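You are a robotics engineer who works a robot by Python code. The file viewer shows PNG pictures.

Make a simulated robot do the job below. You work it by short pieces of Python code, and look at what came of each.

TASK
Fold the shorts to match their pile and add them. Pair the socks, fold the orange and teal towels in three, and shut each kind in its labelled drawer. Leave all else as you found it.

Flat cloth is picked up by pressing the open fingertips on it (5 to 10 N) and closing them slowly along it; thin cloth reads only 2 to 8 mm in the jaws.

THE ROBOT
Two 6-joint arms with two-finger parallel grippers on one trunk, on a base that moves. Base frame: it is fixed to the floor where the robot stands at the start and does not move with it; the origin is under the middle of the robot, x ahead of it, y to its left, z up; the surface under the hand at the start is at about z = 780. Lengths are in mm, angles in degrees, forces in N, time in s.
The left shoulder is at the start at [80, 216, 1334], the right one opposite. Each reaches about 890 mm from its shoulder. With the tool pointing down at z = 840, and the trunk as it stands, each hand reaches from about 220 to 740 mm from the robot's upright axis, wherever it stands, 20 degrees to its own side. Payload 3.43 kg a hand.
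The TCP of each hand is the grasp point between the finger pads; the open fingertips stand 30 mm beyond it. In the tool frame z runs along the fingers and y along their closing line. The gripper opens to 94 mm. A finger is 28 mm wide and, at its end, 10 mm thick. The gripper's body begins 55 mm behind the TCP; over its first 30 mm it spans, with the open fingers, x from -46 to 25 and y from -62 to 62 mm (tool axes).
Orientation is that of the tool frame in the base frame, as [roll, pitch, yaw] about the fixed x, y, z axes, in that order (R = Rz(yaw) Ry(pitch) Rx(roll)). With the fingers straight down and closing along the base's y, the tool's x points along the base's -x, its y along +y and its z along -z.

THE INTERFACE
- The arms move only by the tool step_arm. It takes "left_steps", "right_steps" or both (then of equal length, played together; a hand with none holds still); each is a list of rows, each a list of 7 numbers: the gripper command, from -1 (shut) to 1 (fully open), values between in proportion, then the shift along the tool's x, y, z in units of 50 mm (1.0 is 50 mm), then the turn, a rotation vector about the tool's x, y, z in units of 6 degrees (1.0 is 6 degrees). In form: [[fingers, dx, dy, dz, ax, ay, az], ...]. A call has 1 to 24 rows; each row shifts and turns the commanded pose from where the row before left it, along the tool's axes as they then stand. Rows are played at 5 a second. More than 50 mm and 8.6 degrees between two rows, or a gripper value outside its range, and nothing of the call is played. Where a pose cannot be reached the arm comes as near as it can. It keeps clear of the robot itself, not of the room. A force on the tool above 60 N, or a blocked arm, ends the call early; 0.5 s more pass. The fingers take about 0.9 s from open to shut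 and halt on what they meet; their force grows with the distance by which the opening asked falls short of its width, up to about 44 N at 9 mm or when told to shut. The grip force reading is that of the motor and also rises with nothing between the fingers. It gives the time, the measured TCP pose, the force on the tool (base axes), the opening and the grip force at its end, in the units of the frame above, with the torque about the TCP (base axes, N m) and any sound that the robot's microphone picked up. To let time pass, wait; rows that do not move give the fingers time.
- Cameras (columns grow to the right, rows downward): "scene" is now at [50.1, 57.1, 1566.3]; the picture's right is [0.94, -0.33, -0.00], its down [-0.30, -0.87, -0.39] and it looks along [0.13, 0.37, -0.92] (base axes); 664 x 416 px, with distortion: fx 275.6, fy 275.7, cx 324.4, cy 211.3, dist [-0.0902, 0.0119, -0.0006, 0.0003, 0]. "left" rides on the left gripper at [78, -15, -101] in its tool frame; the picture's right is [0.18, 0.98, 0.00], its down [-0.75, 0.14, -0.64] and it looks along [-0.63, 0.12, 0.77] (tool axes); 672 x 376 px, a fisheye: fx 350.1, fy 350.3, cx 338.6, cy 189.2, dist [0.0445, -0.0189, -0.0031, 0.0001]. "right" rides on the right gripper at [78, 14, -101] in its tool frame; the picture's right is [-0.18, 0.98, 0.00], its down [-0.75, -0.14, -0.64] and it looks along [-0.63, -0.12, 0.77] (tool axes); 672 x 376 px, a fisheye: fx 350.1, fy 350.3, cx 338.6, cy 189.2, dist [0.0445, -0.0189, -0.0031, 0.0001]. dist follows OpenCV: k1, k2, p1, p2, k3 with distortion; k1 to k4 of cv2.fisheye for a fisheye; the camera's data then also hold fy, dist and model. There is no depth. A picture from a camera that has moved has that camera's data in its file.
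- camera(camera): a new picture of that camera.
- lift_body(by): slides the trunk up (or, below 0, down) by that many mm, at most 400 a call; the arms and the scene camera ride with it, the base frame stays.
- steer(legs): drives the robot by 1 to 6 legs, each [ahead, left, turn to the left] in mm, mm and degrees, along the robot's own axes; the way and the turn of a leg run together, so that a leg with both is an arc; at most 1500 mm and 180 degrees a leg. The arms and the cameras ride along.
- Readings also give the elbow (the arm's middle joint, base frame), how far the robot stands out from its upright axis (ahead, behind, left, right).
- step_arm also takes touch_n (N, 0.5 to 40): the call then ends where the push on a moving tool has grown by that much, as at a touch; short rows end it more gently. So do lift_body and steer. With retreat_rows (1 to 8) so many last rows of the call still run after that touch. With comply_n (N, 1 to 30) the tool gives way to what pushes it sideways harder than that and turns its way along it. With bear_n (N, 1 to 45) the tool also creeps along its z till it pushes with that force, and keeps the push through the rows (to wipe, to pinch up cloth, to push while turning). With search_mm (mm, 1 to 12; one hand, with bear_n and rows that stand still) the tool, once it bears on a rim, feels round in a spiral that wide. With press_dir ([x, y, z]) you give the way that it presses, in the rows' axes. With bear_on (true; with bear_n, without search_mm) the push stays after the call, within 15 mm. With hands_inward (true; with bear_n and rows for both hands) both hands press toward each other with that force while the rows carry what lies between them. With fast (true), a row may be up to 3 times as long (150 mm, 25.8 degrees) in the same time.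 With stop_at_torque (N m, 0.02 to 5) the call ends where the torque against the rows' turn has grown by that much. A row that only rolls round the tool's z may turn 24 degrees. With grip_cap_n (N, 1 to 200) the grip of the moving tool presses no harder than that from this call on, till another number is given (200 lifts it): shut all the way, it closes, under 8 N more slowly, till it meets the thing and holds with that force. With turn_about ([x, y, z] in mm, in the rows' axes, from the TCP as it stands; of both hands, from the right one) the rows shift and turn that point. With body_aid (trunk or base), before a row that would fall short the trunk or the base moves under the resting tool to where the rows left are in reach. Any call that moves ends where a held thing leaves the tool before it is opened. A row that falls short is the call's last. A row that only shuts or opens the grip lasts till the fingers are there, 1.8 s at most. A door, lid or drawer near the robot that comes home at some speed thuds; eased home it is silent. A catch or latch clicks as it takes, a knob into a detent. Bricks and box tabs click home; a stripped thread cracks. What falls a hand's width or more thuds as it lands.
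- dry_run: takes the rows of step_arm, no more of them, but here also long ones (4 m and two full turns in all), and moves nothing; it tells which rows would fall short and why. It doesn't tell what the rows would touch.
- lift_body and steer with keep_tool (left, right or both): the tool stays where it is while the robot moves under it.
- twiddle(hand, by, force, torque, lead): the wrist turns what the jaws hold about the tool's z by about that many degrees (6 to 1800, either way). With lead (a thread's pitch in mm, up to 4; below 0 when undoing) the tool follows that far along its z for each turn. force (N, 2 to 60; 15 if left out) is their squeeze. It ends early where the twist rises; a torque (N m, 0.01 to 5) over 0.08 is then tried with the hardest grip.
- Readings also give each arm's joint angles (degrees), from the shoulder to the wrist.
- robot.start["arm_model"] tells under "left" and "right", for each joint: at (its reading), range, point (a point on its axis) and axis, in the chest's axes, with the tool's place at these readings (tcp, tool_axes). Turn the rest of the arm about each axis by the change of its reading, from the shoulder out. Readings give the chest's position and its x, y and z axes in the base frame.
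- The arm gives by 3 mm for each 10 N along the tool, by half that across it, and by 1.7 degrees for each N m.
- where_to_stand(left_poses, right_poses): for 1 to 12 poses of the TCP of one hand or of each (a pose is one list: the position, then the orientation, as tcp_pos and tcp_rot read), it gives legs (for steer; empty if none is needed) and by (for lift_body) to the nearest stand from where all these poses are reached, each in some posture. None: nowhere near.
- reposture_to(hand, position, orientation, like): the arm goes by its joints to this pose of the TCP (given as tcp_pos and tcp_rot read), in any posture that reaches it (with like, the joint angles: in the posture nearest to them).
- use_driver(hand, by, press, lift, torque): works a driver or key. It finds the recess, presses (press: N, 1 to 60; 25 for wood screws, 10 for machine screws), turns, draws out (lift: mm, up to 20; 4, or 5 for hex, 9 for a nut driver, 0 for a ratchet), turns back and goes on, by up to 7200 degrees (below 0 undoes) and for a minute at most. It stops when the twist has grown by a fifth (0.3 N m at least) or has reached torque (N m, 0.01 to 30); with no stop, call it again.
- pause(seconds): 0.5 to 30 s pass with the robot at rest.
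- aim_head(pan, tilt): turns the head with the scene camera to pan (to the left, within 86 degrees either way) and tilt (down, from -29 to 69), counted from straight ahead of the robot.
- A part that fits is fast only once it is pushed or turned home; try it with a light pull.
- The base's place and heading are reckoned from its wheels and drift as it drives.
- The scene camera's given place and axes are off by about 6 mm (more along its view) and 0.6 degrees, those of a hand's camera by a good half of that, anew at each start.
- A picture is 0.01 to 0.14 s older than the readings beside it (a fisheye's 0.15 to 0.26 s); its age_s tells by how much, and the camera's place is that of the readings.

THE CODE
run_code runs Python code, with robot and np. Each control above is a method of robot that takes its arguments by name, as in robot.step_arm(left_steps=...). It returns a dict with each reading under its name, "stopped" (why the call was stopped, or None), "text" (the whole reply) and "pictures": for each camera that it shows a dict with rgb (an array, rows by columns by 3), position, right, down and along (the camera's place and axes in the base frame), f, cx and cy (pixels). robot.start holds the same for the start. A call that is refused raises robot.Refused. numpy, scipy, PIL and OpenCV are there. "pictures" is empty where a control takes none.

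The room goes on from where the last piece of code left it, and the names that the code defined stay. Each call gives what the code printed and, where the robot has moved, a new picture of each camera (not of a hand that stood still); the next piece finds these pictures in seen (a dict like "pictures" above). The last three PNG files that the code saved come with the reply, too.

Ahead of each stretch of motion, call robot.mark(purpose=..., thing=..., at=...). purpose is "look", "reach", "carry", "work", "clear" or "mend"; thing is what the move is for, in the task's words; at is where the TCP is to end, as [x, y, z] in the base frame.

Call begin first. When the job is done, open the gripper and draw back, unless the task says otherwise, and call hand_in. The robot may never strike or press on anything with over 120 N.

Request:
begin()

```text
The code runs in /workdir/runs/start0.
time_s: 0.0
left_tcp_pos: [374.4, 498.2, 855.5]
left_tcp_rot: [180.0, -0.1, 179.9]
left_contact_force: [0.0, 0.0, 0.0]
left_moment: [0.0, 0.0, 0.0]
left_gripper_width: 94.0
left_gripper_force: 0.1
left_joint angles: [43.8, 9.8, 0.0, 100.9, 0.0, -110.8, -43.9]
left_elbow: [151.0, 283.0, 983.1]
right_tcp_pos: [389.4, 9.0, 837.0]
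right_tcp_rot: [-180.0, 0.0, -180.0]
right_contact_force: [0.0, 0.0, 0.0]
right_moment: [0.0, 0.0, 0.0]
right_gripper_width: 94.0
right_gripper_force: 0.1
right_joint angles: [-36.0, 5.1, 0.0, 103.4, 0.0, -108.6, 36.0]
right_elbow: [136.0, -175.0, 976.0]
trunk travel left (down, up): [-665.0, 175.0]
robot x, y, heading: [0.1, 0.2, -0.0]
stands out: [440.0, 330.0, 560.0, 310.0]
chest position: [0.2, 0.1, 1333.8]
chest axes: [[1.0, 0.0, -0.0002], [0.0, 1.0, -0.0001], [0.0002, 0.0001, 1.0]]
head pan, tilt: [70.8, 67.1]
at 0 s; pictures: scene, right, left
```

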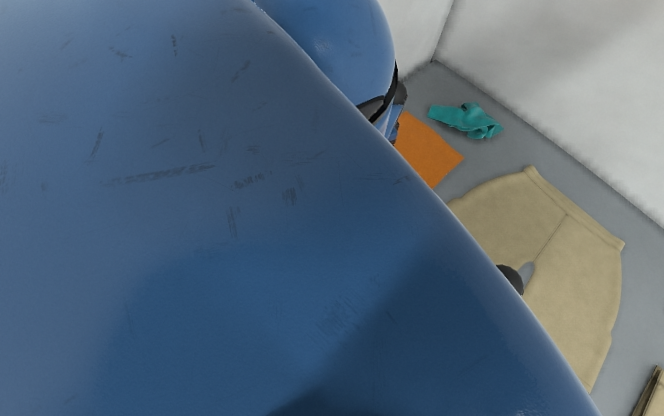

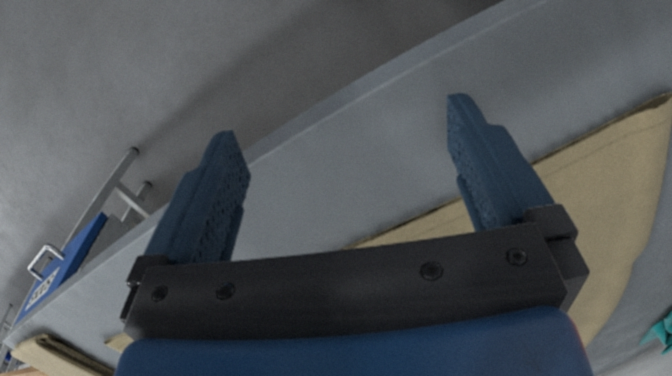

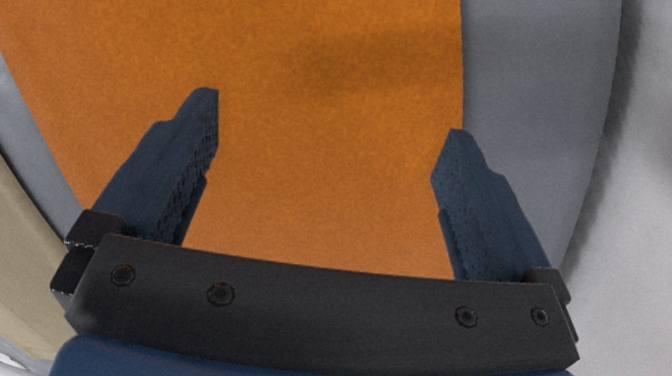

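```python
import time
print({k:v for k,v in robot.start.items() if k not in('pictures','text')})
print({k:{kk:vv for kk,vv in v.items() if kk!='rgb'} for k,v in robot.start['pictures'].items()})
robot.mark(purpose="look", thing="the table with shorts, socks and towels", at=[389,9,837])
r=robot.aim_head(pan=0,tilt=55)
print(r['text'])
```

```text
{'stopped': None, 'time_s': 0.0, 'left_tcp_pos': [374.4, 498.2, 855.5], 'left_tcp_rot': [180.0, -0.1, 179.9], 'left_contact_force': [0.0, 0.0, 0.0], 'left_moment': [0.0, 0.0, 0.0], 'left_gripper_width': 94.0, 'left_gripper_force': 0.1, 'left_joint angles': [43.8, 9.8, 0.0, 100.9, 0.0, -110.8, -43.9], 'left_elbow': [151.0, 283.0, 983.1], 'right_tcp_pos': [389.4, 9.0, 837.0], 'right_tcp_rot': [-180.0, 0.0, -180.0], 'right_contact_force': [0.0, 0.0, 0.0], 'right_moment': [0.0, 0.0, 0.0], 'right_gripper_width': 94.0, 'right_gripper_force': 0.1, 'right_joint angles': [-36.0, 5.1, 0.0, 103.4, 0.0, -108.6, 36.0], 'right_elbow': [136.0, -175.0, 976.0], 'trunk travel left (down, up)': [-665.0, 175.0], 'robot x, y, heading': [0.1, 0.2, -0.0], 'stands out': [440.0, 330.0, 560.0, 310.0], 'chest position': [0.2, 0.1, 1333.8], 'chest axes': [[1.0, 0.0, -0.0002], [0.0, 1.0, -0.0001], [0.0002, 0.0001, 1.0]], 'head pan, tilt': [70.8, 67.1], 'arm_model': {'left': {'at': [43.82, 9.77, 0.0, 100.94, -0.03, -110.76, -43.9], 'range': [[-107.0, 107.0], [-66.0, 124.0], [0.0, 0.0], [2.0, 147.0], [-164.0, 164.0], [-115.0, 115.0], [-172.0, 172.0]], 'point': [[79.8, 215.5, 102.1], [79.8, 215.5, 0.2], [93.1, 228.3, -106.9], [150.5, 283.4, -350.6], [228.6, 358.3, -349.3], [374.3, 498.1, -272.9], [374.2, 498.1, -342.9]], 'axis': [[-0.0002, -0.0001, 1.0], [0.6924, -0.7215, 0.0], [0.0, 0.0, 0.0], [0.6924, -0.7215, 0.0], [-0.6748, -0.6477, -0.3538], [0.6925, -0.7214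, -0.0004], [0.0008, 0.0003, 1.0]], 'slides': [False, False, False, False, False, False, False], 'tcp': [374.1, 498.1, -477.9], 'tool_axes': [[-1.0, 0.0011, 0.0008], [0.0011, 1.0, -0.0003], [-0.0008, -0.0003, -1.0]]}, 'right': {'at': [-35.97, 5.15, 0.0, 103.39, 0.02, -108.56, 35.95], 'range': [[-107.0, 107.0], [-66.0, 124.0], [0.0, 0.0], [2.0, 147.0], [-164.0, 164.0], [-115.0, 115.0], [-172.0, 172.0]], 'point': [[79.8, -215.8, 102.1], [79.8, -215.8, 0.2], [87.7, -210.0, -108.1], [136.0, -175.0, -357.4], [223.5, -111.5, -360.2], [389.2, 8.8, -291.5], [389.2, 8.8, -361.5]], 'axis': [[0.0002, 0.0001, -1.0], [0.5873, -0.8094, 0.0], [0.0, 0.0, 0.0], [0.5873, -0.8094, 0.0], [0.7673, 0.5568, 0.3181], [0.5874, -0.8093, -0.0003], [-0.0003, 0.0001, -1.0]], 'slides': [False, False, False, False, False, False, False], 'tcp': [389.1, 8.8, -496.5], 'tool_axes': [[-1.0, -0.0003, 0.0003], [-0.0003, 1.0, 0.0001], [-0.0003, 0.0001, -1.0]]}}}
{'scene': {'position': array([  50.1,   57.1, 1566.3]), 'right': array([ 9.442e-01, -3.293e-01, -1.000e-04]), 'down': array([-0.3035, -0.87  , -0.3885]), 'along': array([ 0.1279,  0.3669, -0.9214]), 'f': 275.6, 'cx': 324.4, 'cy': 211.3, 'fy': 275.7, 'dist': array([-0.0902,  0.0119, -0.0006,  0.0003,  0.    ]), 'model': 'radial', 'age_s': 0.049}, 'right': {'position': array([312. ,  23.9, 937.7]), 'right': array([ 1.841e-01,  9.829e-01, -8.000e-04]), 'down': array([ 0.7543, -0.1407,  0.6413]), 'along': array([ 0.6303, -0.1186, -0.7673]), 'f': 350.1, 'cx': 338.6, 'cy': 189.2, 'fy': 350.3, 'dist': array([ 0.0445, -0.0189, -0.0031,  0.0001]), 'model': 'fisheye', 'age_s': 0.173}, 'left': {'position': array([296.4, 484.2, 957.2]), 'right': array([-1.826e-01,  9.832e-01, -6.000e-04]), 'down': array([0.7548, 0.1406, 0.6408]), 'along': array([ 0.6301,  0.1166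, -0.7678]), 'f': 350.1, 'cx': 338.6, 'cy': 189.2, 'fy': 350.3, 'dist': array([ 0.0445, -0.0189, -0.0031,  0.0001]), 'model': 'fisheye', 'age_s': 0.183}}
time_s: 1.8
left_tcp_pos: [374.4, 498.2, 855.5]
left_tcp_rot: [180.0, -0.1, 179.9]
left_contact_force: [0.0, 0.1, -0.1]
left_moment: [-0.01, -0.01, 0.0]
left_gripper_width: 94.0
left_gripper_force: 0.0
left_joint angles: [43.8, 9.8, 0.0, 100.9, 0.0, -110.8, -43.9]
left_elbow: [151.0, 283.0, 983.1]
right_tcp_pos: [389.4, 8.9, 837.0]
right_tcp_rot: [-180.0, 0.0, -180.0]
right_contact_force: [0.1, -0.1, 0.1]
right_moment: [0.01, 0.01, 0.0]
right_gripper_width: 94.0
right_gripper_force: 0.1
right_joint angles: [-36.0, 5.1, 0.0, 103.4, 0.0, -108.6, 36.0]
right_elbow: [136.0, -175.0, 976.0]
trunk travel left (down, up): [-665.0, 175.0]
robot x, y, heading: [0.1, 0.2, -0.0]
stands out: [440.0, 330.0, 560.0, 310.0]
chest position: [0.2, 0.1, 1333.8]
chest axes: [[1.0, 0.0, -0.0002], [0.0, 1.0, -0.0001], [0.0002, 0.0001, 1.0]]
head pan, tilt: [-0.1, 55.1]
at 2 s; pictures: scene
```

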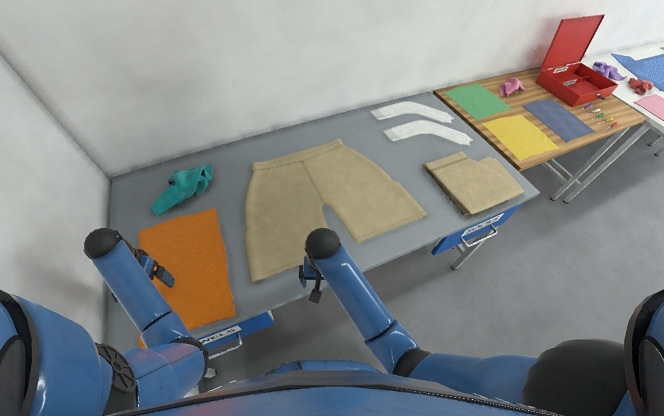

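```python
import cv2, os
from PIL import Image, ImageDraw
from scipy.spatial.transform import Rotation as Rot
def camR(p): return np.array([p['right'],p['down'],p['along']],float)
def project(p,P):
    P=np.asarray(P,float).reshape(-1,3)
    c=(P-np.asarray(p['position']))@camR(p).T
    fx=p['f'];fy=p.get('fy',fx);d=p['dist']
    if p['model']=='fisheye':
        r=np.hypot(c[:,0],c[:,1]); th=np.arctan2(r,c[:,2])
        thd=th*(1+d[0]*th**2+d[1]*th**4+d[2]*th**6+d[3]*th**8)
        s=thd/np.maximum(r,1e-9)
        u=fx*c[:,0]*s+p['cx']; v=fy*c[:,1]*s+p['cy']
        bad=th>1.45
    else:
        z=np.maximum(c[:,2],1e-6);x=c[:,0]/z;y=c[:,1]/z;r2=x*x+y*y
        k=1+d[0]*r2+d[1]*r2**2+d[4]*r2**3
        xd=x*k+2*d[2]*x*y+d[3]*(r2+2*x*x); yd=y*k+d[2]*(r2+2*y*y)+2*d[3]*x*y
        u=fx*xd+p['cx'];v=fy*yd+p['cy']
        bad=(c[:,2]<=0)|(r2>4)
    u=np.where(bad,-1e4,u);v=np.where(bad,-1e4,v)
    return np.stack([u,v],1)
def ray(p,uv):
    uv=np.asarray(uv,float).reshape(-1,1,2)
    K=np.array([[p['f'],0,p['cx']],[0,p.get('fy',p['f']),p['cy']],[0,0,1]])
    if p['model']=='fisheye':
        n=cv2.fisheye.undistortPoints(uv,K,np.array(p['dist'],float)).reshape(-1,2)
    else:
        n=cv2.undistortPointsIter(uv,K,np.array(p['dist'],float),None,None,(3,100,1e-9)).reshape(-1,2)
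    d=np.c_[n,np.ones(len(n))]@camR(p)
    return d/np.linalg.norm(d,axis=1,keepdims=True)
def onz(p,uv,z=780):
    d=ray(p,uv);o=np.asarray(p['position'],float)
    t=(z-o[2])/d[:,2]
    return o+d*t[:,None]
def save(img,name,s=1):
    im=Image.fromarray(np.asarray(img).astype(np.uint8))
    if s!=1: im=im.resize((int(im.width*s),int(im.height*s)),Image.BICUBIC)
    im.save(name)
def crop(p,box,name,s=4):
    x0,y0,x1,y1=box
    save(p['rgb'][y0:y1,x0:x1],name,s)
S0=seen['scene']
print({k:v for k,v in S0.items() if k!='rgb'})
save(S0['rgb'],'s0.png',2.4)
for n,uv in dict(front1=(250,315),front2=(400,256),frontR=(539,194),backR=(433,92),backL=(110,178)).items():
    print(n,onz(S0,[uv]))
crop(S0,(420,190,530,270),'d1.png',8)
crop(S0,(180,295,290,375),'d2.png',8)
```

```text
{'position': array([1.0560e+02, 1.0000e-01, 1.5806e+03]), 'right': array([-1.4e-03, -1.0e+00,  1.0e-04]), 'down': array([-0.8201,  0.0011, -0.5722]), 'along': array([ 0.5722, -0.0009, -0.8201]), 'f': 275.6, 'cx': 324.4, 'cy': 211.3, 'fy': 275.7, 'dist': array([-0.0902,  0.0119, -0.0006,  0.0003,  0.    ]), 'model': 'radial', 'age_s': 0.027}
front1 [[303.96863883 211.90849863 780.        ]]
front2 [[ 488.97610164 -243.08704378  780.        ]]
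frontR [[ 745.44213362 -844.4636851   780.        ]]
backR [[1434.46031213 -577.83502003  780.        ]]
backL [[832.23957358 883.72130948 780.        ]]
at 2 s; pictures: s0.png, d1.png, d2.png
```

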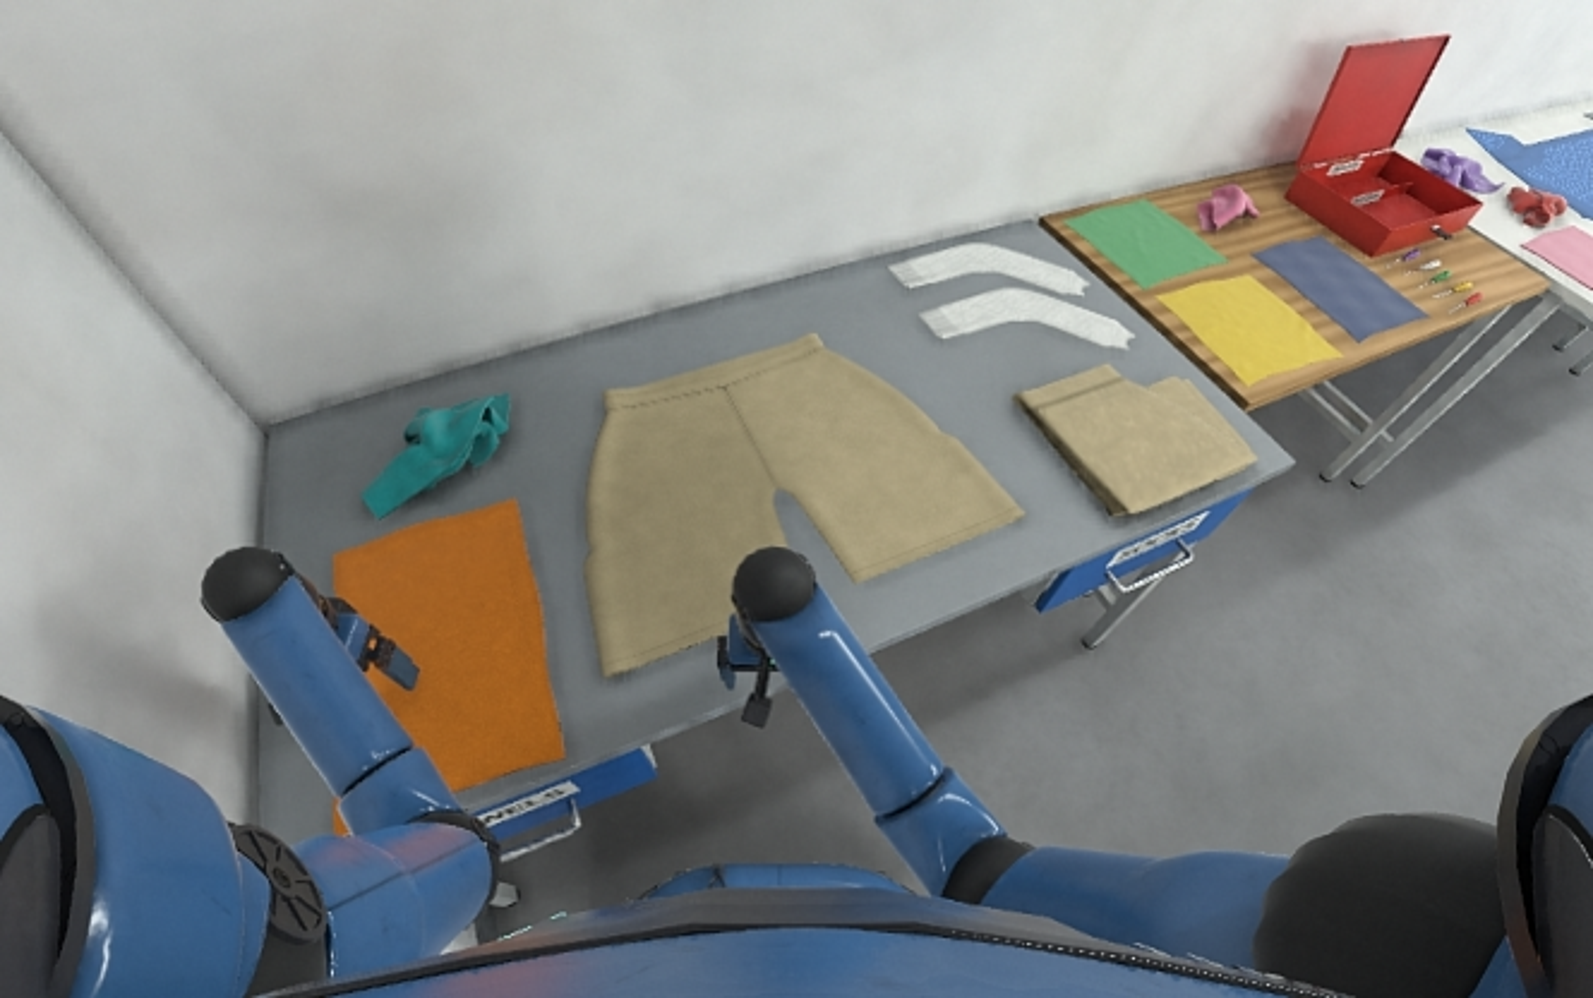

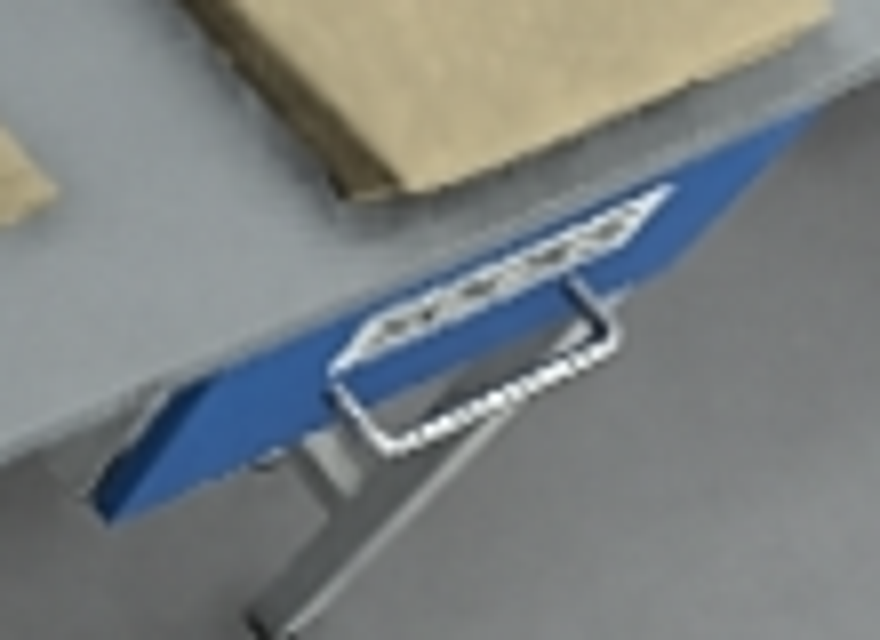

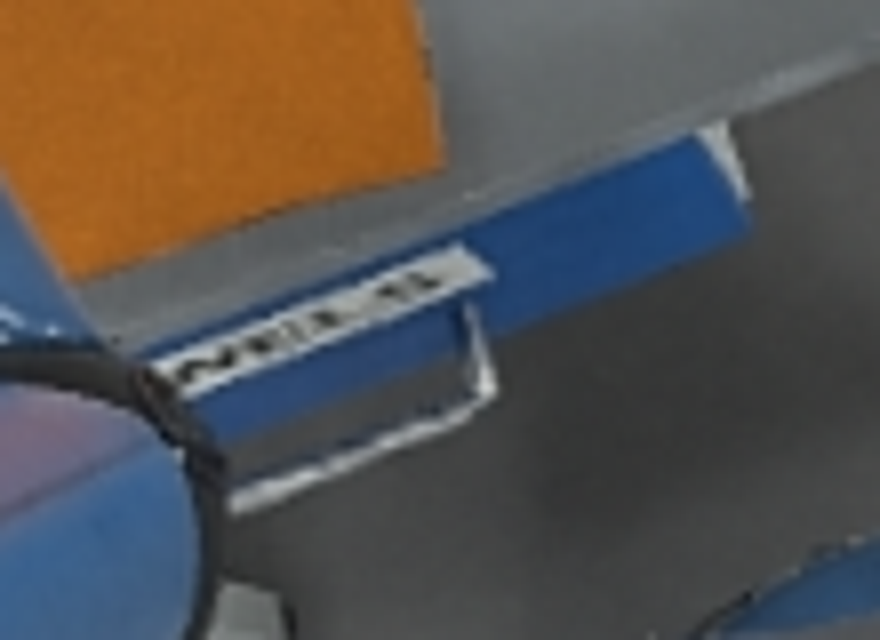

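```python
TH=np.radians(22.5)
def Rz(a): c,s=np.cos(a),np.sin(a); return np.array([[c,-s,0],[s,c,0],[0,0,1.]])
def T2B(P): return np.asarray(P,float)@Rz(TH).T
def B2T(P): return np.asarray(P,float)@Rz(TH)
def topdown(p,ur,vr,z=780,res=1.0,name=None,grid=50,marks=None,lines=None):
    us=np.arange(ur[1],ur[0],-res); vs=np.arange(vr[1],vr[0],-res)
    V,U=np.meshgrid(vs,us)
    P=T2B(np.stack([U.ravel(),V.ravel(),np.full(U.size,z)],1))
    uv=project(p,P).astype(np.float32)
    im=cv2.remap(np.ascontiguousarray(p['rgb']),uv[:,0].reshape(U.shape),uv[:,1].reshape(U.shape),cv2.INTER_CUBIC)
    raw=im.copy()
    if name:
        I=Image.fromarray(im).convert('RGBA'); O=Image.new('RGBA',I.size,(0,0,0,0)); d=ImageDraw.Draw(O)
        if grid:
            for u in np.arange(np.ceil(ur[0]/grid)*grid,ur[1],grid):
                y=(ur[1]-u)/res; d.line([(0,y),(I.width,y)],fill=(255,255,255,70 if u%100==0 else 35)); d.text((2,y),str(int(u)),fill=(255,255,0,255))
            for v in np.arange(np.ceil(vr[0]/grid)*grid,vr[1],grid):
                x=(vr[1]-v)/res; d.line([(x,0),(x,I.height)],fill=(255,255,255,70 if v%100==0 else 35)); d.text((x+2,2),str(int(v)),fill=(255,255,0,255))
        for m in (marks or []):
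            x=(vr[1]-m[1])/res;y=(ur[1]-m[0])/res; d.ellipse([x-3,y-3,x+3,y+3],outline=(255,0,0,255))
        for L in (lines or []):
            d.line([((vr[1]-m[1])/res,(ur[1]-m[0])/res) for m in L],fill=(255,0,0,255))
        Image.alpha_composite(I,O).convert('RGB').save(name)
    return raw
topdown(S0,(200,1250),(-1200,650),res=1.1,name='top.png')
print(B2T([374.4,498.2,855]),B2T([389,9,837]))
```

```text
[536.55338298 317.00010602 855.        ] [ 362.83328904 -140.5489394   837.        ]
at 2 s; pictures: top.png
```

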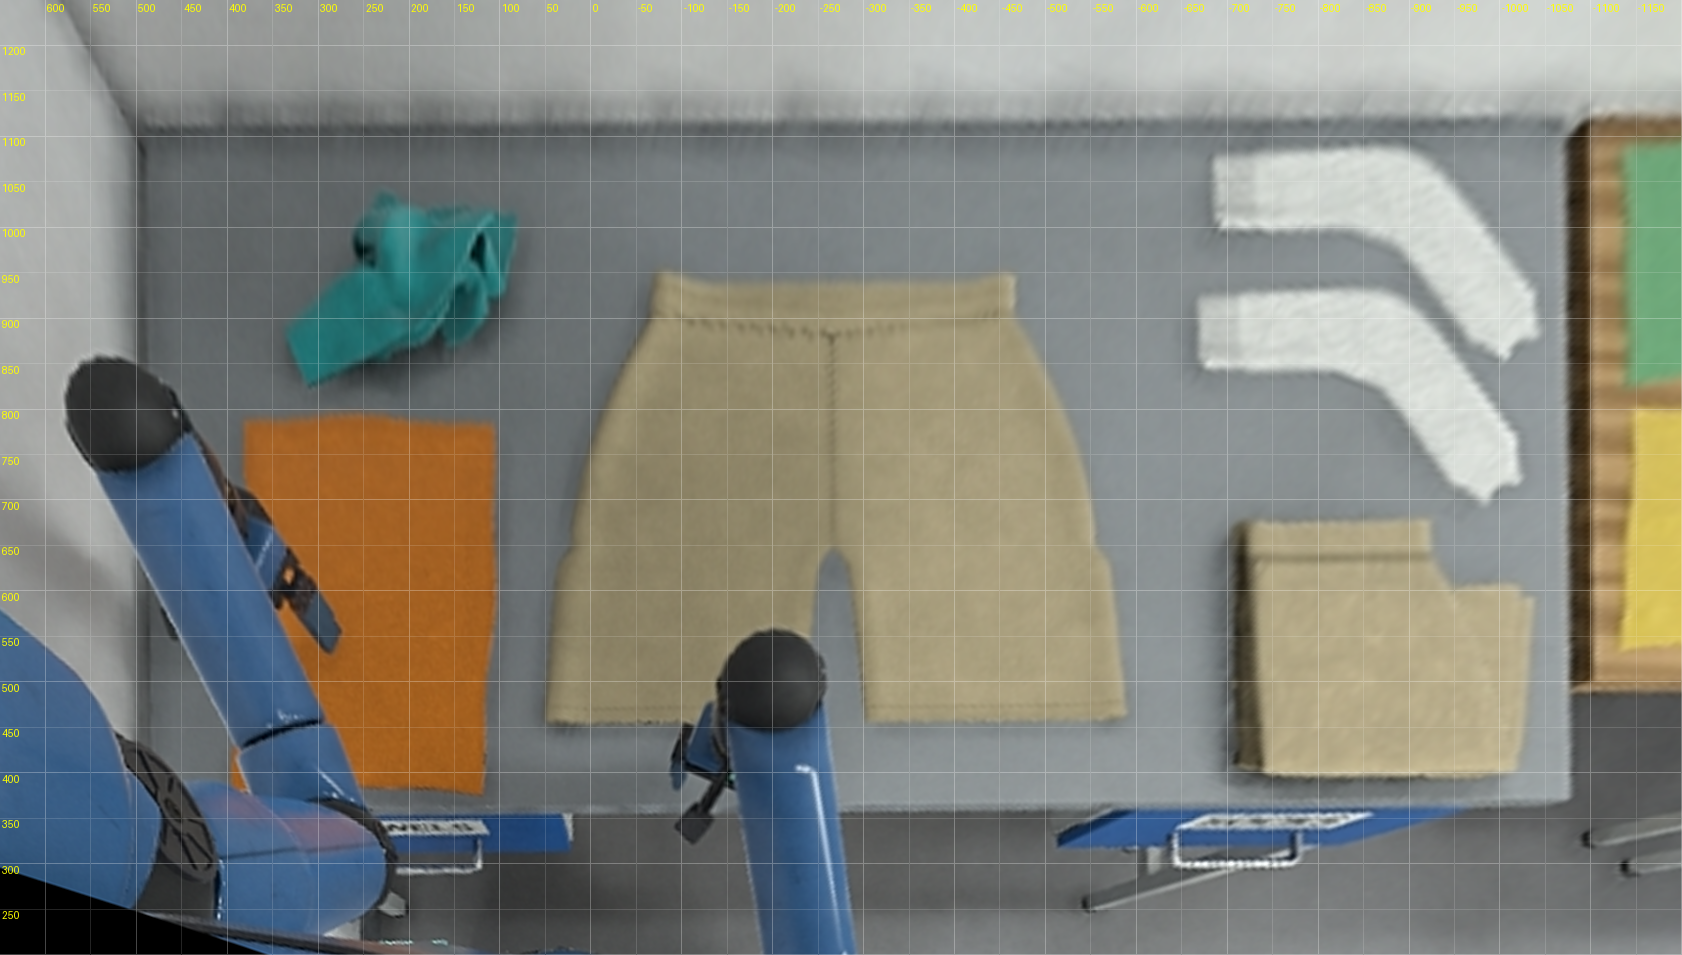

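```python
crop(S0,(410,140,545,230),'pile.png',10)
crop(S0,(430,0,664,180),'others.png',6)
crop(S0,(135,150,235,230),'teal.png',10)
```

```text
at 2 s; pictures: pile.png, others.png, teal.png
```

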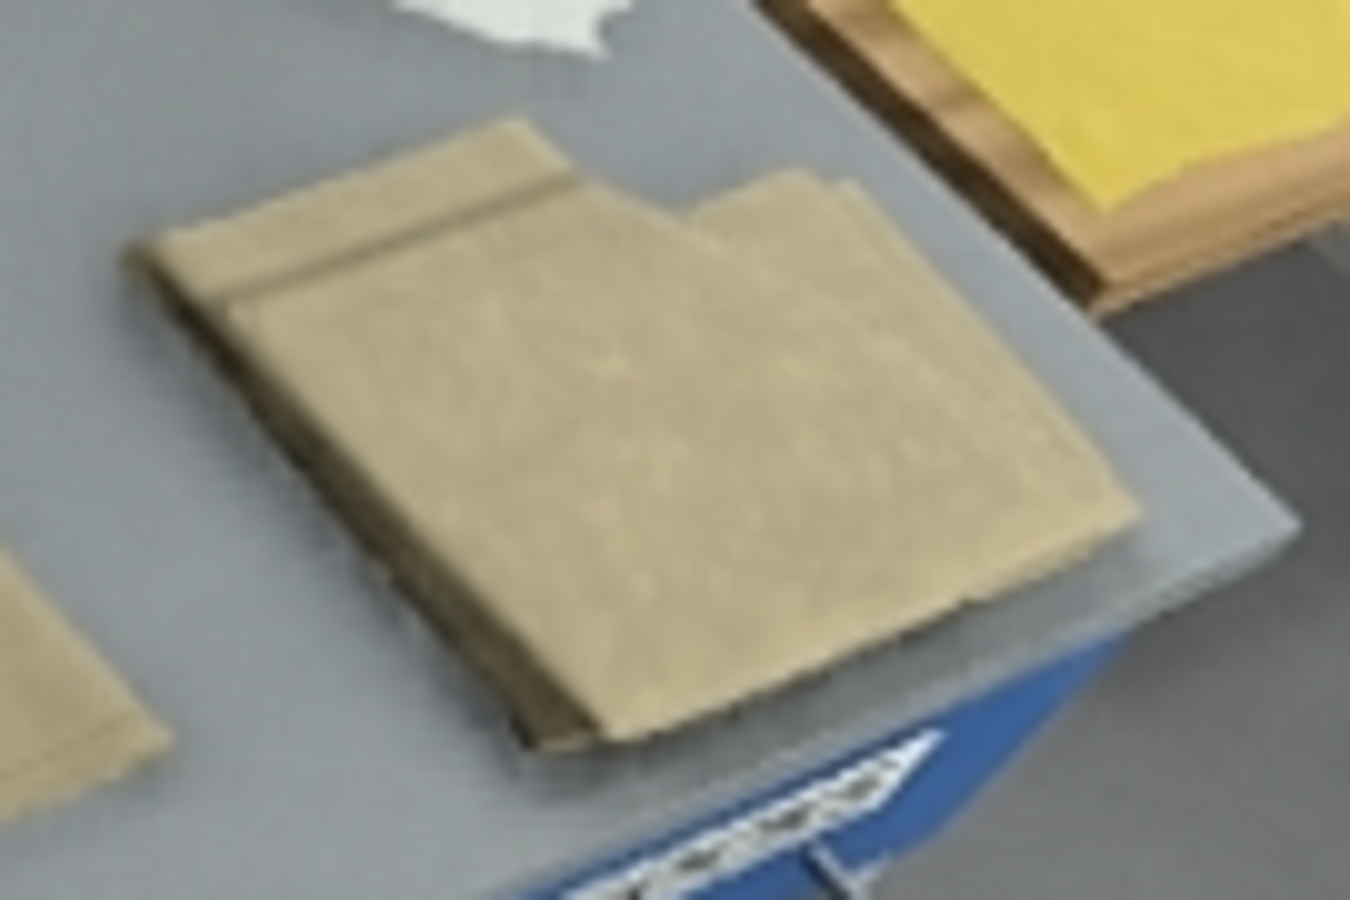

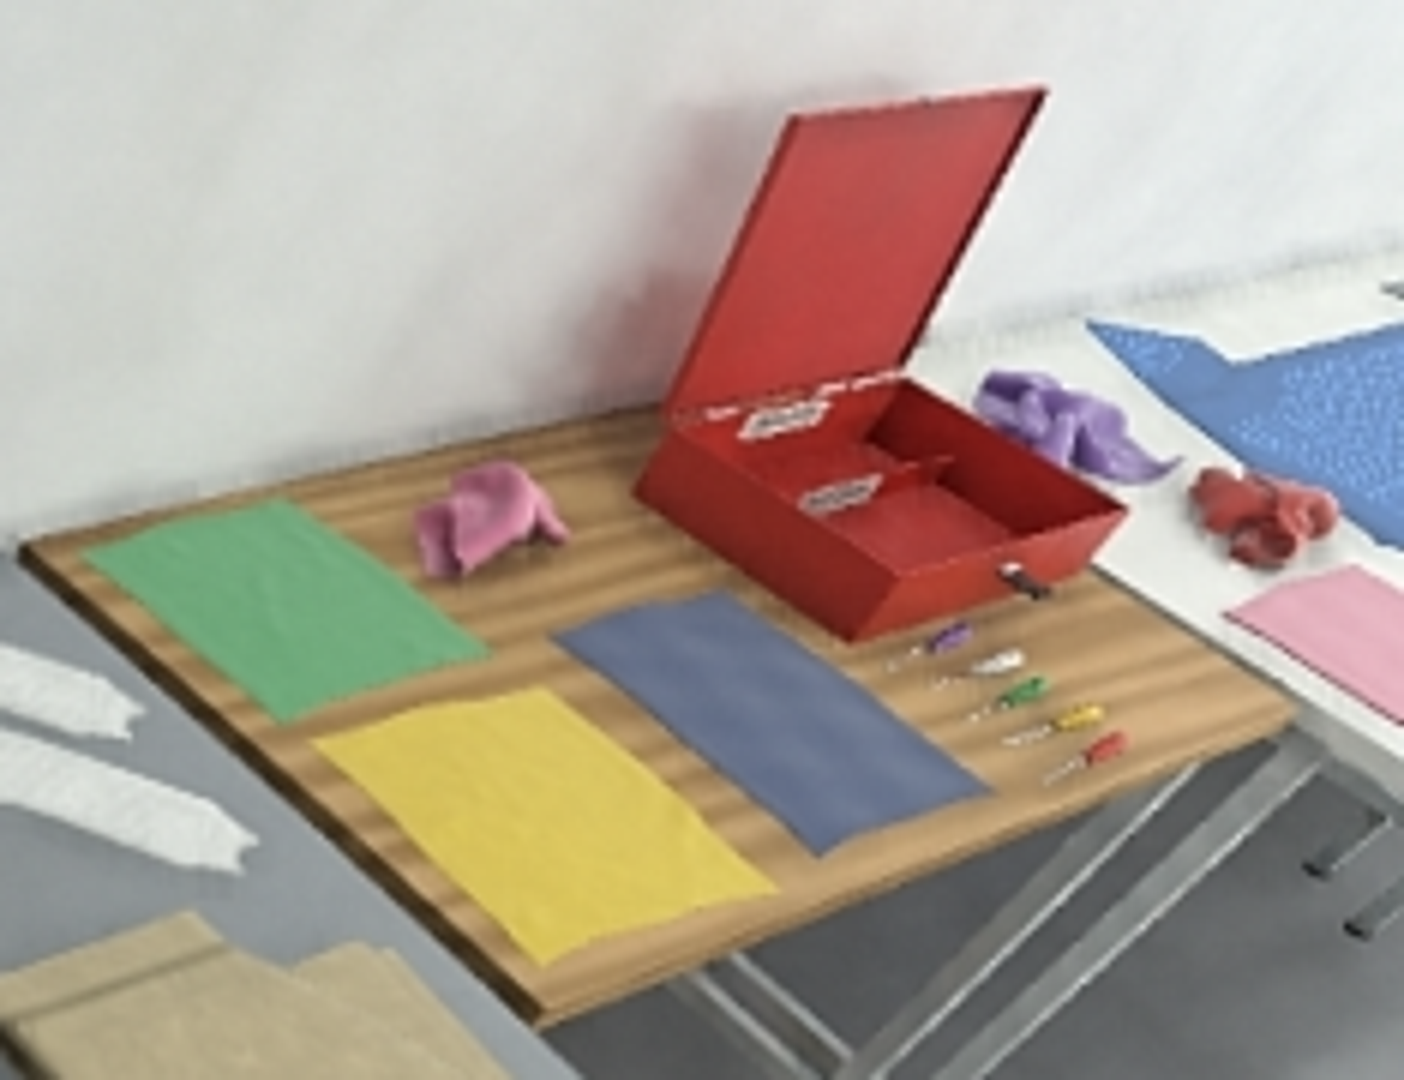

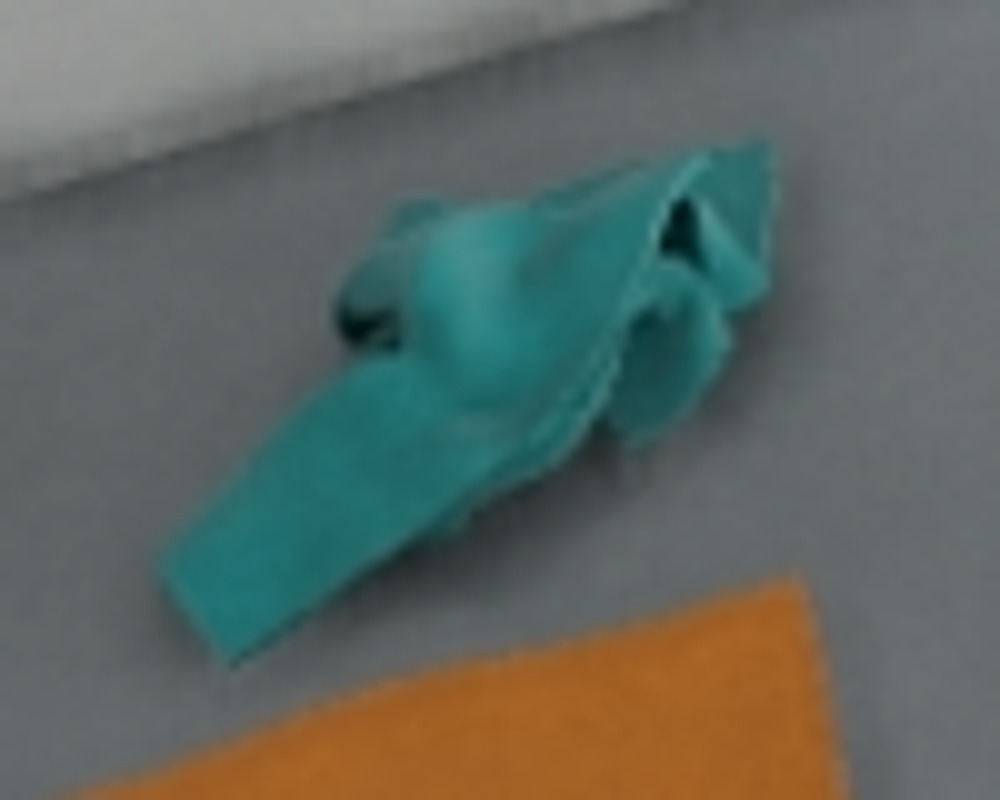

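```python
from scipy.optimize import least_squares
AM=robot.start['arm_model']
def rodr(a,t):
    a=np.asarray(a,float); n=np.linalg.norm(a)
    if n<1e-6: return np.eye(3)
    a=a/n; K=np.array([[0,-a[2],a[1]],[a[2],0,-a[0]],[-a[1],a[0],0]])
    return np.eye(3)+np.sin(t)*K+(1-np.cos(t))*K@K
def fk(h,q):
    m=AM[h]; R=np.eye(3); t=np.zeros(3); pts=[]
    for i in range(7):
        p=np.array(m['point'][i]); pts.append(R@p+t)
        Ri=rodr(m['axis'][i],np.radians(q[i]-m['at'][i]))
        t=R@(p-Ri@p)+t; R=R@Ri
    return R@np.array(m['tcp'])+t, R@np.array(m['tool_axes']).T, np.array(pts)
IDX=[0,1,3,4,5,6]
def ik(h,pos,R,q0=None):
    m=AM[h]; q0=np.array(m['at'] if q0 is None else q0,float)
    lo=np.array([m['range'][i][0] for i in IDX]);hi=np.array([m['range'][i][1] for i in IDX])
    def f(x):
        q=np.zeros(7);q[IDX]=x;p,Rr,_=fk(h,q)
        return np.r_[p-pos,200*Rot.from_matrix(R.T@Rr).as_rotvec()]
    s=least_squares(f,np.clip(q0[IDX],lo+1e-3,hi-1e-3),bounds=(lo,hi),xtol=1e-6,ftol=1e-6,max_nfev=60)
    q=np.zeros(7);q[IDX]=s.x
    return q,np.linalg.norm(s.fun)
for h in('left','right'):
    q=np.zeros(7); p,R,pts=fk(h,q); print(h,np.round(p),'\n',np.round(R,2),'\n',np.round(pts))
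# tool orientation: yaw = turn about vertical from the start pose; lean = fingers lean towards direction 'az' (deg)
R0=np.diag([-1.,1,-1])
def toolR(yaw=0,lean=0,az=0):
    a=np.radians(az); ax=np.array([np.sin(a),-np.cos(a),0])
    return rodr(ax,np.radians(lean))@Rz(np.radians(yaw))@R0
print(toolR(0,30,0)[:,2],toolR(0,30,90)[:,2])
for cz in (1334,1250,1150):
  for lean in (0,20,40):
    ok=[]
    for x in range(200,1000,20):
        q,e=ik('left',np.array([x,216,810-cz]),toolR(0,lean,0),[0,10,0,100,0,-100,0])
        if e<1.5: ok.append((x,int(fk('left',q)[2][3][2]+cz),int(fk('left',q)[2][3][0])))
    print(cz,lean,ok[:1],ok[-1:],min(o[1] for o in ok) if ok else None)
```

```text
left [  80.  216. -885.] 
 [[-1. -0.  0.]
 [-0.  1.  0.]
 [-0.  0. -1.]] 
 [[  80.  216.  102.]
 [  80.  216.    0.]
 [  80.  216. -108.]
 [ 117.  216. -362.]
 [  80.  216. -464.]
 [  80.  216. -680.]
 [  80.  216. -750.]]
right [  80. -216. -885.] 
 [[-1.  0.  0.]
 [ 0.  1.  0.]
 [-0.  0. -1.]] 
 [[  80. -216.  102.]
 [  80. -216.    0.]
 [  80. -216. -109.]
 [ 117. -216. -362.]
 [  80. -216. -464.]
 [  80. -216. -680.]
 [  80. -216. -750.]]
[ 0.5        0.        -0.8660254] [ 3.06161700e-17  5.00000000e-01 -8.66025404e-01]
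1334 0 [(200, 1029, -119)] [(680, 1130, 382)] 969
1334 20 [(200, 1079, -180)] [(740, 1114, 370)] 970
1334 40 [(200, 1118, -213)] [(780, 1096, 356)] 970
1250 0 [(220, 926, -87)] [(720, 1100, 412)] 912
1250 20 [(260, 949, -125)] [(780, 1072, 398)] 886
1250 40 [(200, 1067, -235)] [(820, 1039, 376)] 885
1150 0 [(660, 913, 356)] [(740, 1020, 420)] 913
1150 20 [(520, 805, 198)] [(800, 996, 410)] 805
1150 40 [(420, 790, 21)] [(860, 996, 409)] 785
at 2 s; pictures: none, as the robot has not moved
```

```python
from scipy.spatial.transform import Slerp
ST={}
def upd(r):
    for k,v in r.items():
        if k not in('pictures','text'): ST[k]=v
    return r
upd(r)
def eulR(e): return Rot.from_euler('xyz',e,degrees=True).as_matrix()
def cur(h): return np.array(ST[h+'_tcp_pos'],float),eulR(ST[h+'_tcp_rot'])
def gcmd(w): return float(np.clip(w/47.0-1,-1,1))
def mkrows(p,R,samples):
    rows=[]
    for (p1,R1,w) in samples:
        d=R.T@(np.asarray(p1)-p)/50; a=np.degrees(Rot.from_matrix(R.T@R1).as_rotvec())/6
        rows.append([gcmd(w)]+[float(x) for x in d]+[float(x) for x in a]); p=np.asarray(p1,float);R=R1
    return rows
p,R=cur('right')
for z in (700,):
    sm=[(np.array([389,0,z]),R,94)]+[(np.array([x,0,z]),R,94) for x in range(340,-1,-20)]
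    d=robot.dry_run(right_steps=mkrows(p,R,sm)); print(d['text']); print({k:v for k,v in d.items() if k not in('text','pictures')})
crop(S0,(180,330,460,416),'body.png',5)
```

```text
right hand would fall short: row 10, 11, 12, 13, 14, 15, 16, 17, 18, 19 (row 10: the arm would meet the robot's body; short by 19.0 mm and 0.0 degrees; no clear posture reaches the last pose from here; it does with the base 0.0 mm ahead and 200.0 to the left; with body_aid the robot looks for a place from which the rows are in reach)
{'stopped': None, 'right hand would fall short': "row 10, 11, 12, 13, 14, 15, 16, 17, 18, 19 (row 10: the arm would meet the robot's body; short by 19.0 mm and 0.0 degrees; no clear posture reaches the last pose from here; it does with the base 0.0 mm ahead and 200.0 to the left; with body_aid the robot looks for a place from which the rows are in reach)"}
at 2 s; pictures: scene, body.png
```

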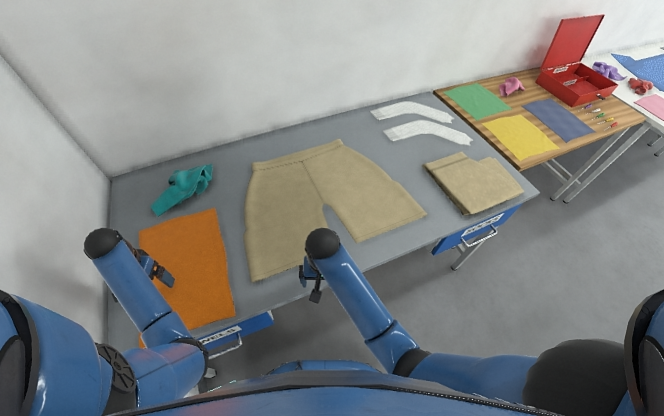

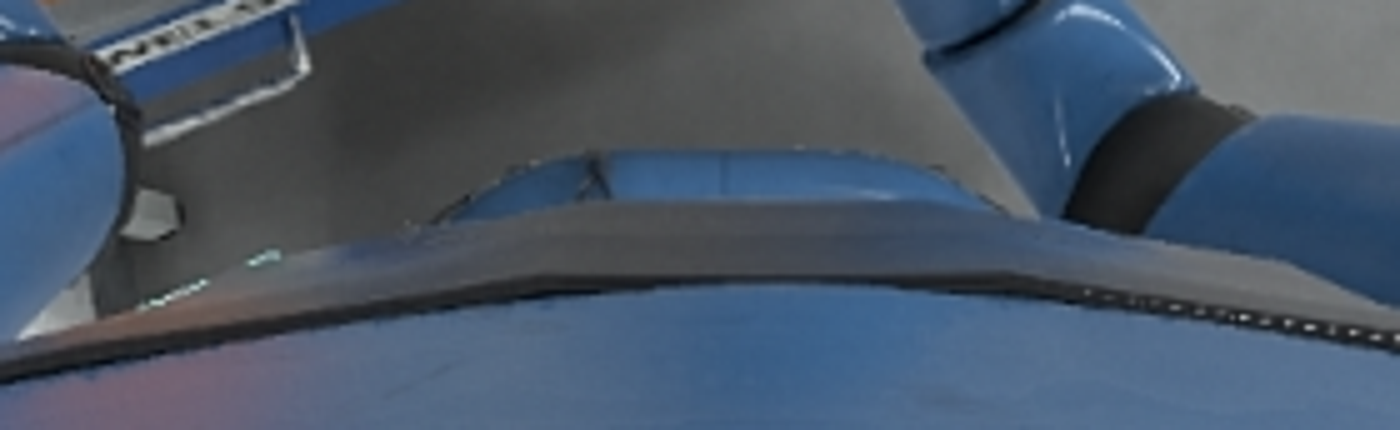

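```python
import re
def probe(z,Rt,y=0,h='right',xs=range(340,-41,-20)):
    p,R=cur(h); xs=list(xs)
    sm=[(np.array([389,y,z]),Rt,0)]+[(np.array([x,y,z]),Rt,0) for x in xs]
    d=robot.dry_run(**{h+'_steps':mkrows(p,R,sm)}); t=d['text']
    m=re.search(r'\(row (\d+): ([^;]*); short by ([\d.]+) mm',t)
    if m:
        i=int(m.group(1)); return (([389]+xs)[i-1]+float(m.group(3)),m.group(2))
    return t
for z in (500,560,620,680,740,780):
    print(z,probe(z,toolR(0)),probe(z,toolR(90)), probe(z,toolR(120)))
for z in (700,780):
    print('lean back',z,probe(z,toolR(120,40,180)))
```

```text
500 (447.0, 'the arm is stretched') (447.0, 'the arm is stretched') (448.0, 'the arm is stretched')
560 (199.0, "the arm would meet the robot's body") (194.0, "the arm would meet the robot's body") (194.0, "the arm would meet the robot's body")
620 (199.0, "the arm would meet the robot's body") (194.0, "the arm would meet the robot's body") (193.0, "the arm would meet the robot's body")
680 (199.0, "the arm would meet the robot's body") (194.0, "the arm would meet the robot's body") (193.0, "the arm would meet the robot's body")
740 (199.0, "the arm would meet the robot's body") (194.0, "the arm would meet the robot's body") (193.0, "the arm would meet the robot's body")
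780 (199.0, "the arm would meet the robot's body") (194.0, "the arm would meet the robot's body") (193.0, "the arm would meet the robot's body")
lean back 700 (158.0, "the arm would meet the robot's body")
lean back 780 (401.0, 'joint 5 at its end (1 is at the shoulder)')
at 2 s; pictures: scene
```

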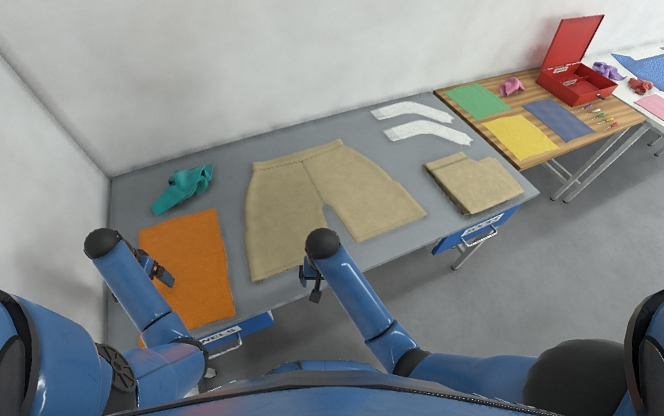

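```python
def probe_az(az,z,h='right'):
    p,R=cur(h); rs=list(range(400,59,-20)); a=np.radians(az)
    Rt=toolR(az+0)
    sm=[(np.array([389,-150,z]),toolR(0),0)]+[(np.array([r*np.cos(a),r*np.sin(a),z]),Rt,0) for r in rs]
    d=robot.dry_run(**{h+'_steps':mkrows(p,R,sm)}); t=d['text']
    m=re.search(r'\(row (\d+): ([^;]*); short by ([\d.]+) mm',t)
    if m:
        i=int(m.group(1)); return (([389]+rs)[i-1]+float(m.group(3)),m.group(2))
    return t
for az in (0,-15,-30,-45,-60,-75):
    print(az,probe_az(az,600),probe_az(az,700))
```

```text
0 (199.0, "the arm would meet the robot's body") (199.0, "the arm would meet the robot's body")
-15 (200.0, "the arm would meet the robot's body") (200.0, "the arm would meet the robot's body")
-30 (208.0, "the arm would meet the robot's body") (208.0, "the arm would meet the robot's body")
-45 (228.0, "the arm would meet the robot's body") (228.0, "the arm would meet the robot's body")
-60 (462.0, "the arm would meet the robot's body") (485.0, "the arm would meet the robot's body")
-75 (563.0, "the arm would meet the robot's body") (580.0, "the arm would meet the robot's body")
at 2 s; pictures: scene
```

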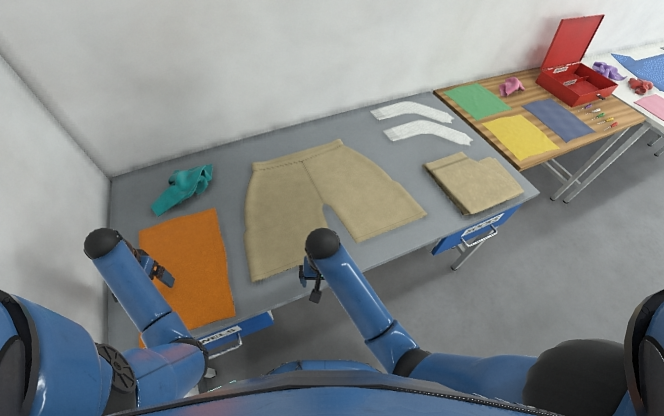

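```python
print('feet',B2T(onz(S0,[(454,269),(210,373),(552,199),(565,202)],0)).round())
def tp(p,uv,z=780): return B2T(onz(p,uv,z))
# outline of the shorts
raw=topdown(S0,(380,1020),(-640,100),z=783,res=1.0)
hsv=cv2.cvtColor(raw,cv2.COLOR_RGB2HSV).astype(int)
m=((raw[...,0].astype(int)-raw[...,2])>18).astype(np.uint8)
for u in (940,925,900,850,800,750,700,667,640,600,550,500,470):
    row=m[1020-u]; e=np.flatnonzero(np.diff(np.r_[0,row,0])); print(u,[100-int(x) for x in e])
for v in (30,-30,-90,-180,-266,-350,-450,-500,-570):
    col=m[:,100-v]; e=np.flatnonzero(np.diff(np.r_[0,col,0])); print('v',v,[1020-int(x) for x in e])

def segd(a,b,c,d):
    t=np.linspace(0,1,9)[:,None]; A=a+(b-a)*t;B=c+(d-c)*t
    return np.min(np.linalg.norm(A[:,None]-B[None],axis=2))
def links(h,q):
    p,R,pts=fk(h,q)
    cam=p+R@np.array([78,-15 if h=='left' else 14,-101])
    return [(pts[1],pts[3],55),(pts[3],pts[5],45),(pts[5],p-R[:,2]*55,55),(p-R[:,2]*55,p+R[:,2]*25,35),(cam,cam,30)]
def armgap(ql,qr):
    return min(segd(a,b,c,d)-r1-r2 for a,b,r1 in links('left',ql) for c,d,r2 in links('right',qr))
def bodygap(h,q):
    g=1e9
    for a,b,r in links(h,q)[1:]:
        t=np.linspace(0,1,9)[:,None];A=a+(b-a)*t
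        g=min(g,np.min(np.hypot(A[:,0],A[:,1]))-135-r)
    return g
def rel(stand,P,R):
    # P,R in table axes; stand=(u,v,phi,chest z)
    M=Rz(np.radians(stand[2])); return M.T@(np.asarray(P,float)-np.array([stand[0],stand[1],stand[3]])),M.T@R
def solve(h,stand,P,R,q0=None):
    p,Rr=rel(stand,P,R)
    if q0 is None:
        s=1 if h=='left' else -1
        az=np.degrees(np.arctan2(p[1]-s*216,p[0]-80)); yw=np.degrees(np.arctan2(-Rr[1,0],-Rr[0,0]))
        q0=[s*az,20,0,90,0,-100,s*0+(-(az-yw) if h=='left' else (az-yw))]
    return ik(h,p,Rr,q0)
def margin(h,q):
    rg=np.array(AM[h]['range']); mg=np.minimum(q-rg[:,0],rg[:,1]-q); mg[3]=min(q[3]-14,rg[3,1]-q[3]); return min(mg[IDX])
def check(stand,seq,verbose=False):
    worst=dict(err=0,mg=1e9,gap=1e9,body=1e9,elb=1e9)
    for L,Rr in seq:
        qs={}
        for h,x in(('left',L),('right',Rr)):
            if x is None: continue
            q,e=solve(h,stand,*x); qs[h]=q
            worst['err']=max(worst['err'],e);worst['mg']=min(worst['mg'],margin(h,q));worst['body']=min(worst['body'],bodygap(h,q))
            worst['elb']=min(worst['elb'],fk(h,q)[2][3][2]+stand[3])
            if verbose: print(h,np.round(x[0]),q.round(),round(e,1),'body',round(bodygap(h,q)),'elb',(fk(h,q)[2][3]+[0,0,stand[3]]).round())
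        if len(qs)==2:
            g=armgap(qs['left'],qs['right']);worst['gap']=min(worst['gap'],g)
            if verbose: print('  gap',round(g))
    return {k:round(float(v),1) for k,v in worst.items()}
def foldseq(farhand,lf=25,ln=0):
    seq=[]
    for t in (0,0.25,.5,.75,1):
        a=np.pi*t
        F=(np.array([900,-268+170*np.cos(a),810+140*np.sin(a)]),toolR(0,lf,0))
        N=(np.array([495,-268+280*np.cos(a),810+230*np.sin(a)]),toolR(0,ln,0))
        seq.append((F,N) if farhand=='left' else (N,F))
    return seq
t0=time.time();res=[]
for fh,phis,vs in(('left',(-20,-35,-50),(-250,-150,-50,50)),('right',(20,35,50),(-300,-400,-500,-600))):
  for phi in phis:
    for vb in vs:
      for cz in (1280,1380):
        w=check((175,vb,phi,cz),foldseq(fh)); res.append((fh,phi,vb,cz,w))
for x in sorted(res,key=lambda x:x[4]['err']+max(0,20-x[4]['gap'])+max(0,10-x[4]['body']))[:14]: print(x)
print(time.time()-t0)
```

```text
feet [[  401. -1041.     0.]
 [  406.   468.     0.]
 [  548. -2128.     0.]
 [  483. -2209.     0.]]
940 [-70, -107, -427, -463]
925 [-68, -463]
900 [-65, -464]
850 [-39, -492]
800 [-17, -515]
750 [1, -534]
700 [13, -547]
667 [19, -552]
640 [24, -259, -272, -560]
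600 [38, -246, -286, -572]
550 [43, -176, -227, -240, -292, -578]
500 [47, -139, -297, -583]
470 [49, -121, -301, -586]
v 30 [632, 454]
v -30 [830, 454]
v -90 [945, 454]
v -180 [934, 552]
v -266 [934, 643]
v -350 [936, 455]
v -450 [945, 456]
v -500 [832, 457]
v -570 [612, 458]
('right', 35, -600, 1380, {'err': 153.4, 'mg': -1.5, 'gap': 11.6, 'body': -0.9, 'elb': 1024.5})
('right', 35, -600, 1280, {'err': 116.6, 'mg': -1.5, 'gap': -27.5, 'body': -1.1, 'elb': 924.2})
('right', 20, -500, 1380, {'err': 140.1, 'mg': -1.5, 'gap': -1.6, 'body': -5.7, 'elb': 1016.0})
('left', -35, 50, 1380, {'err': 144.8, 'mg': -1.5, 'gap': 0.6, 'body': -5.3, 'elb': 1024.2})
('left', -20, -50, 1380, {'err': 132.0, 'mg': -1.5, 'gap': -9.5, 'body': -9.5, 'elb': 1015.9})
('left', -35, 50, 1280, {'err': 117.2, 'mg': -1.5, 'gap': -34.9, 'body': -5.5, 'elb': 925.0})
('left', -20, 50, 1380, {'err': 192.0, 'mg': -1.5, 'gap': 46.9, 'body': 18.2, 'elb': 1016.1})
('right', 20, -600, 1280, {'err': 162.5, 'mg': -1.5, 'gap': -14.4, 'body': 21.9, 'elb': 916.2})
('left', -20, 50, 1280, {'err': 153.4, 'mg': -1.5, 'gap': -23.6, 'body': 18.1, 'elb': 916.4})
('right', 50, -600, 1380, {'err': 108.0, 'mg': -1.5, 'gap': -32.4, 'body': -27.4, 'elb': 1040.9})
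('right', 20, -600, 1380, {'err': 200.9, 'mg': -1.5, 'gap': 65.1, 'body': 21.9, 'elb': 1016.3})
('left', -50, 50, 1380, {'err': 99.7, 'mg': -1.5, 'gap': -41.0, 'body': -32.3, 'elb': 1041.9})
('left', -20, -250, 1380, {'err': 65.8, 'mg': -1.5, 'gap': -78.7, 'body': -34.1, 'elb': 1015.9})
('right', 20, -400, 1380, {'err': 85.2, 'mg': -1.5, 'gap': -63.3, 'body': -30.7, 'elb': 1016.2})
7.057185649871826
at 2 s; pictures: none, as the robot has not moved
```

```python
def basepose():
    x,y,h=ST['robot x, y, heading']; t=B2T([x,y,0]); return np.array([t[0],t[1],h-np.degrees(TH)])
def leg_to(u,v,phi,frm=None):
    b=basepose() if frm is None else np.array(frm,float)
    d=Rz(np.radians(b[2])).T@np.array([u-b[0],v-b[1],0]); w=np.radians(phi-b[2])
    if abs(w)>1e-4:
        V=np.array([[np.sin(w),-(1-np.cos(w))],[1-np.cos(w),np.sin(w)]])/w
        d2=np.linalg.solve(V,d[:2])
    else: d2=d[:2]
    return [float(d2[0]),float(d2[1]),float(np.degrees(w))]
def curT(h):
    p,R=cur(h); return B2T(p),Rz(TH).T@R
def status():
    print('t',ST['time_s'],'base',basepose().round(1),'chest z',ST['chest position'][2],'stopped',ST.get('stopped'))
    for h in('left','right'):
        p,R=curT(h); print(' ',h,p.round(1),'z',R[:,2].round(2),'y',R[:,1].round(2),'w',ST[h+'_gripper_width'],'gf',ST[h+'_gripper_force'],'F',B2T(ST[h+'_contact_force']).round(1),'q',ST[h+'_joint angles'])
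def extra(r):
    for l in r['text'].split('\n'):
        if not re.match(r'(left|right)_|time_s|trunk travel|robot x|stands out|chest |head pan|at [\d.]+ s',l): print('  >>',l)
L=leg_to(120,-380,-5);print(L)
robot.mark(purpose="reach", thing="the shorts", at=[float(x) for x in T2B([508,-405,837])])
r=upd(robot.steer(legs=[L])); extra(r); status(); print(r['pictures'].keys())
```

```text
[207.55827474426624, -342.0983413484504, 17.5]
t 4.8 base [ 114.2 -378.7   -5.3] chest z 1333.8 stopped None
  left [532.2  80.9 855.6] z [-0.  0. -1.] y [0.09 1.   0.  ] w 94.0 gf 0.1 F [ 0.3 -0.6 -0.4] q [43.8, 9.8, 0.0, 100.9, 0.0, -110.8, -43.9]
  right [ 501.6 -407.5  836.5] z [-0.  0. -1.] y [ 0.09  1.   -0.  ] w 94.0 gf 0.1 F [-0.5  0.1  0. ] q [-36.0, 5.2, 0.0, 103.3, 0.0, -108.5, 36.0]
dict_keys([])
at 5 s; pictures: scene, right, left
```

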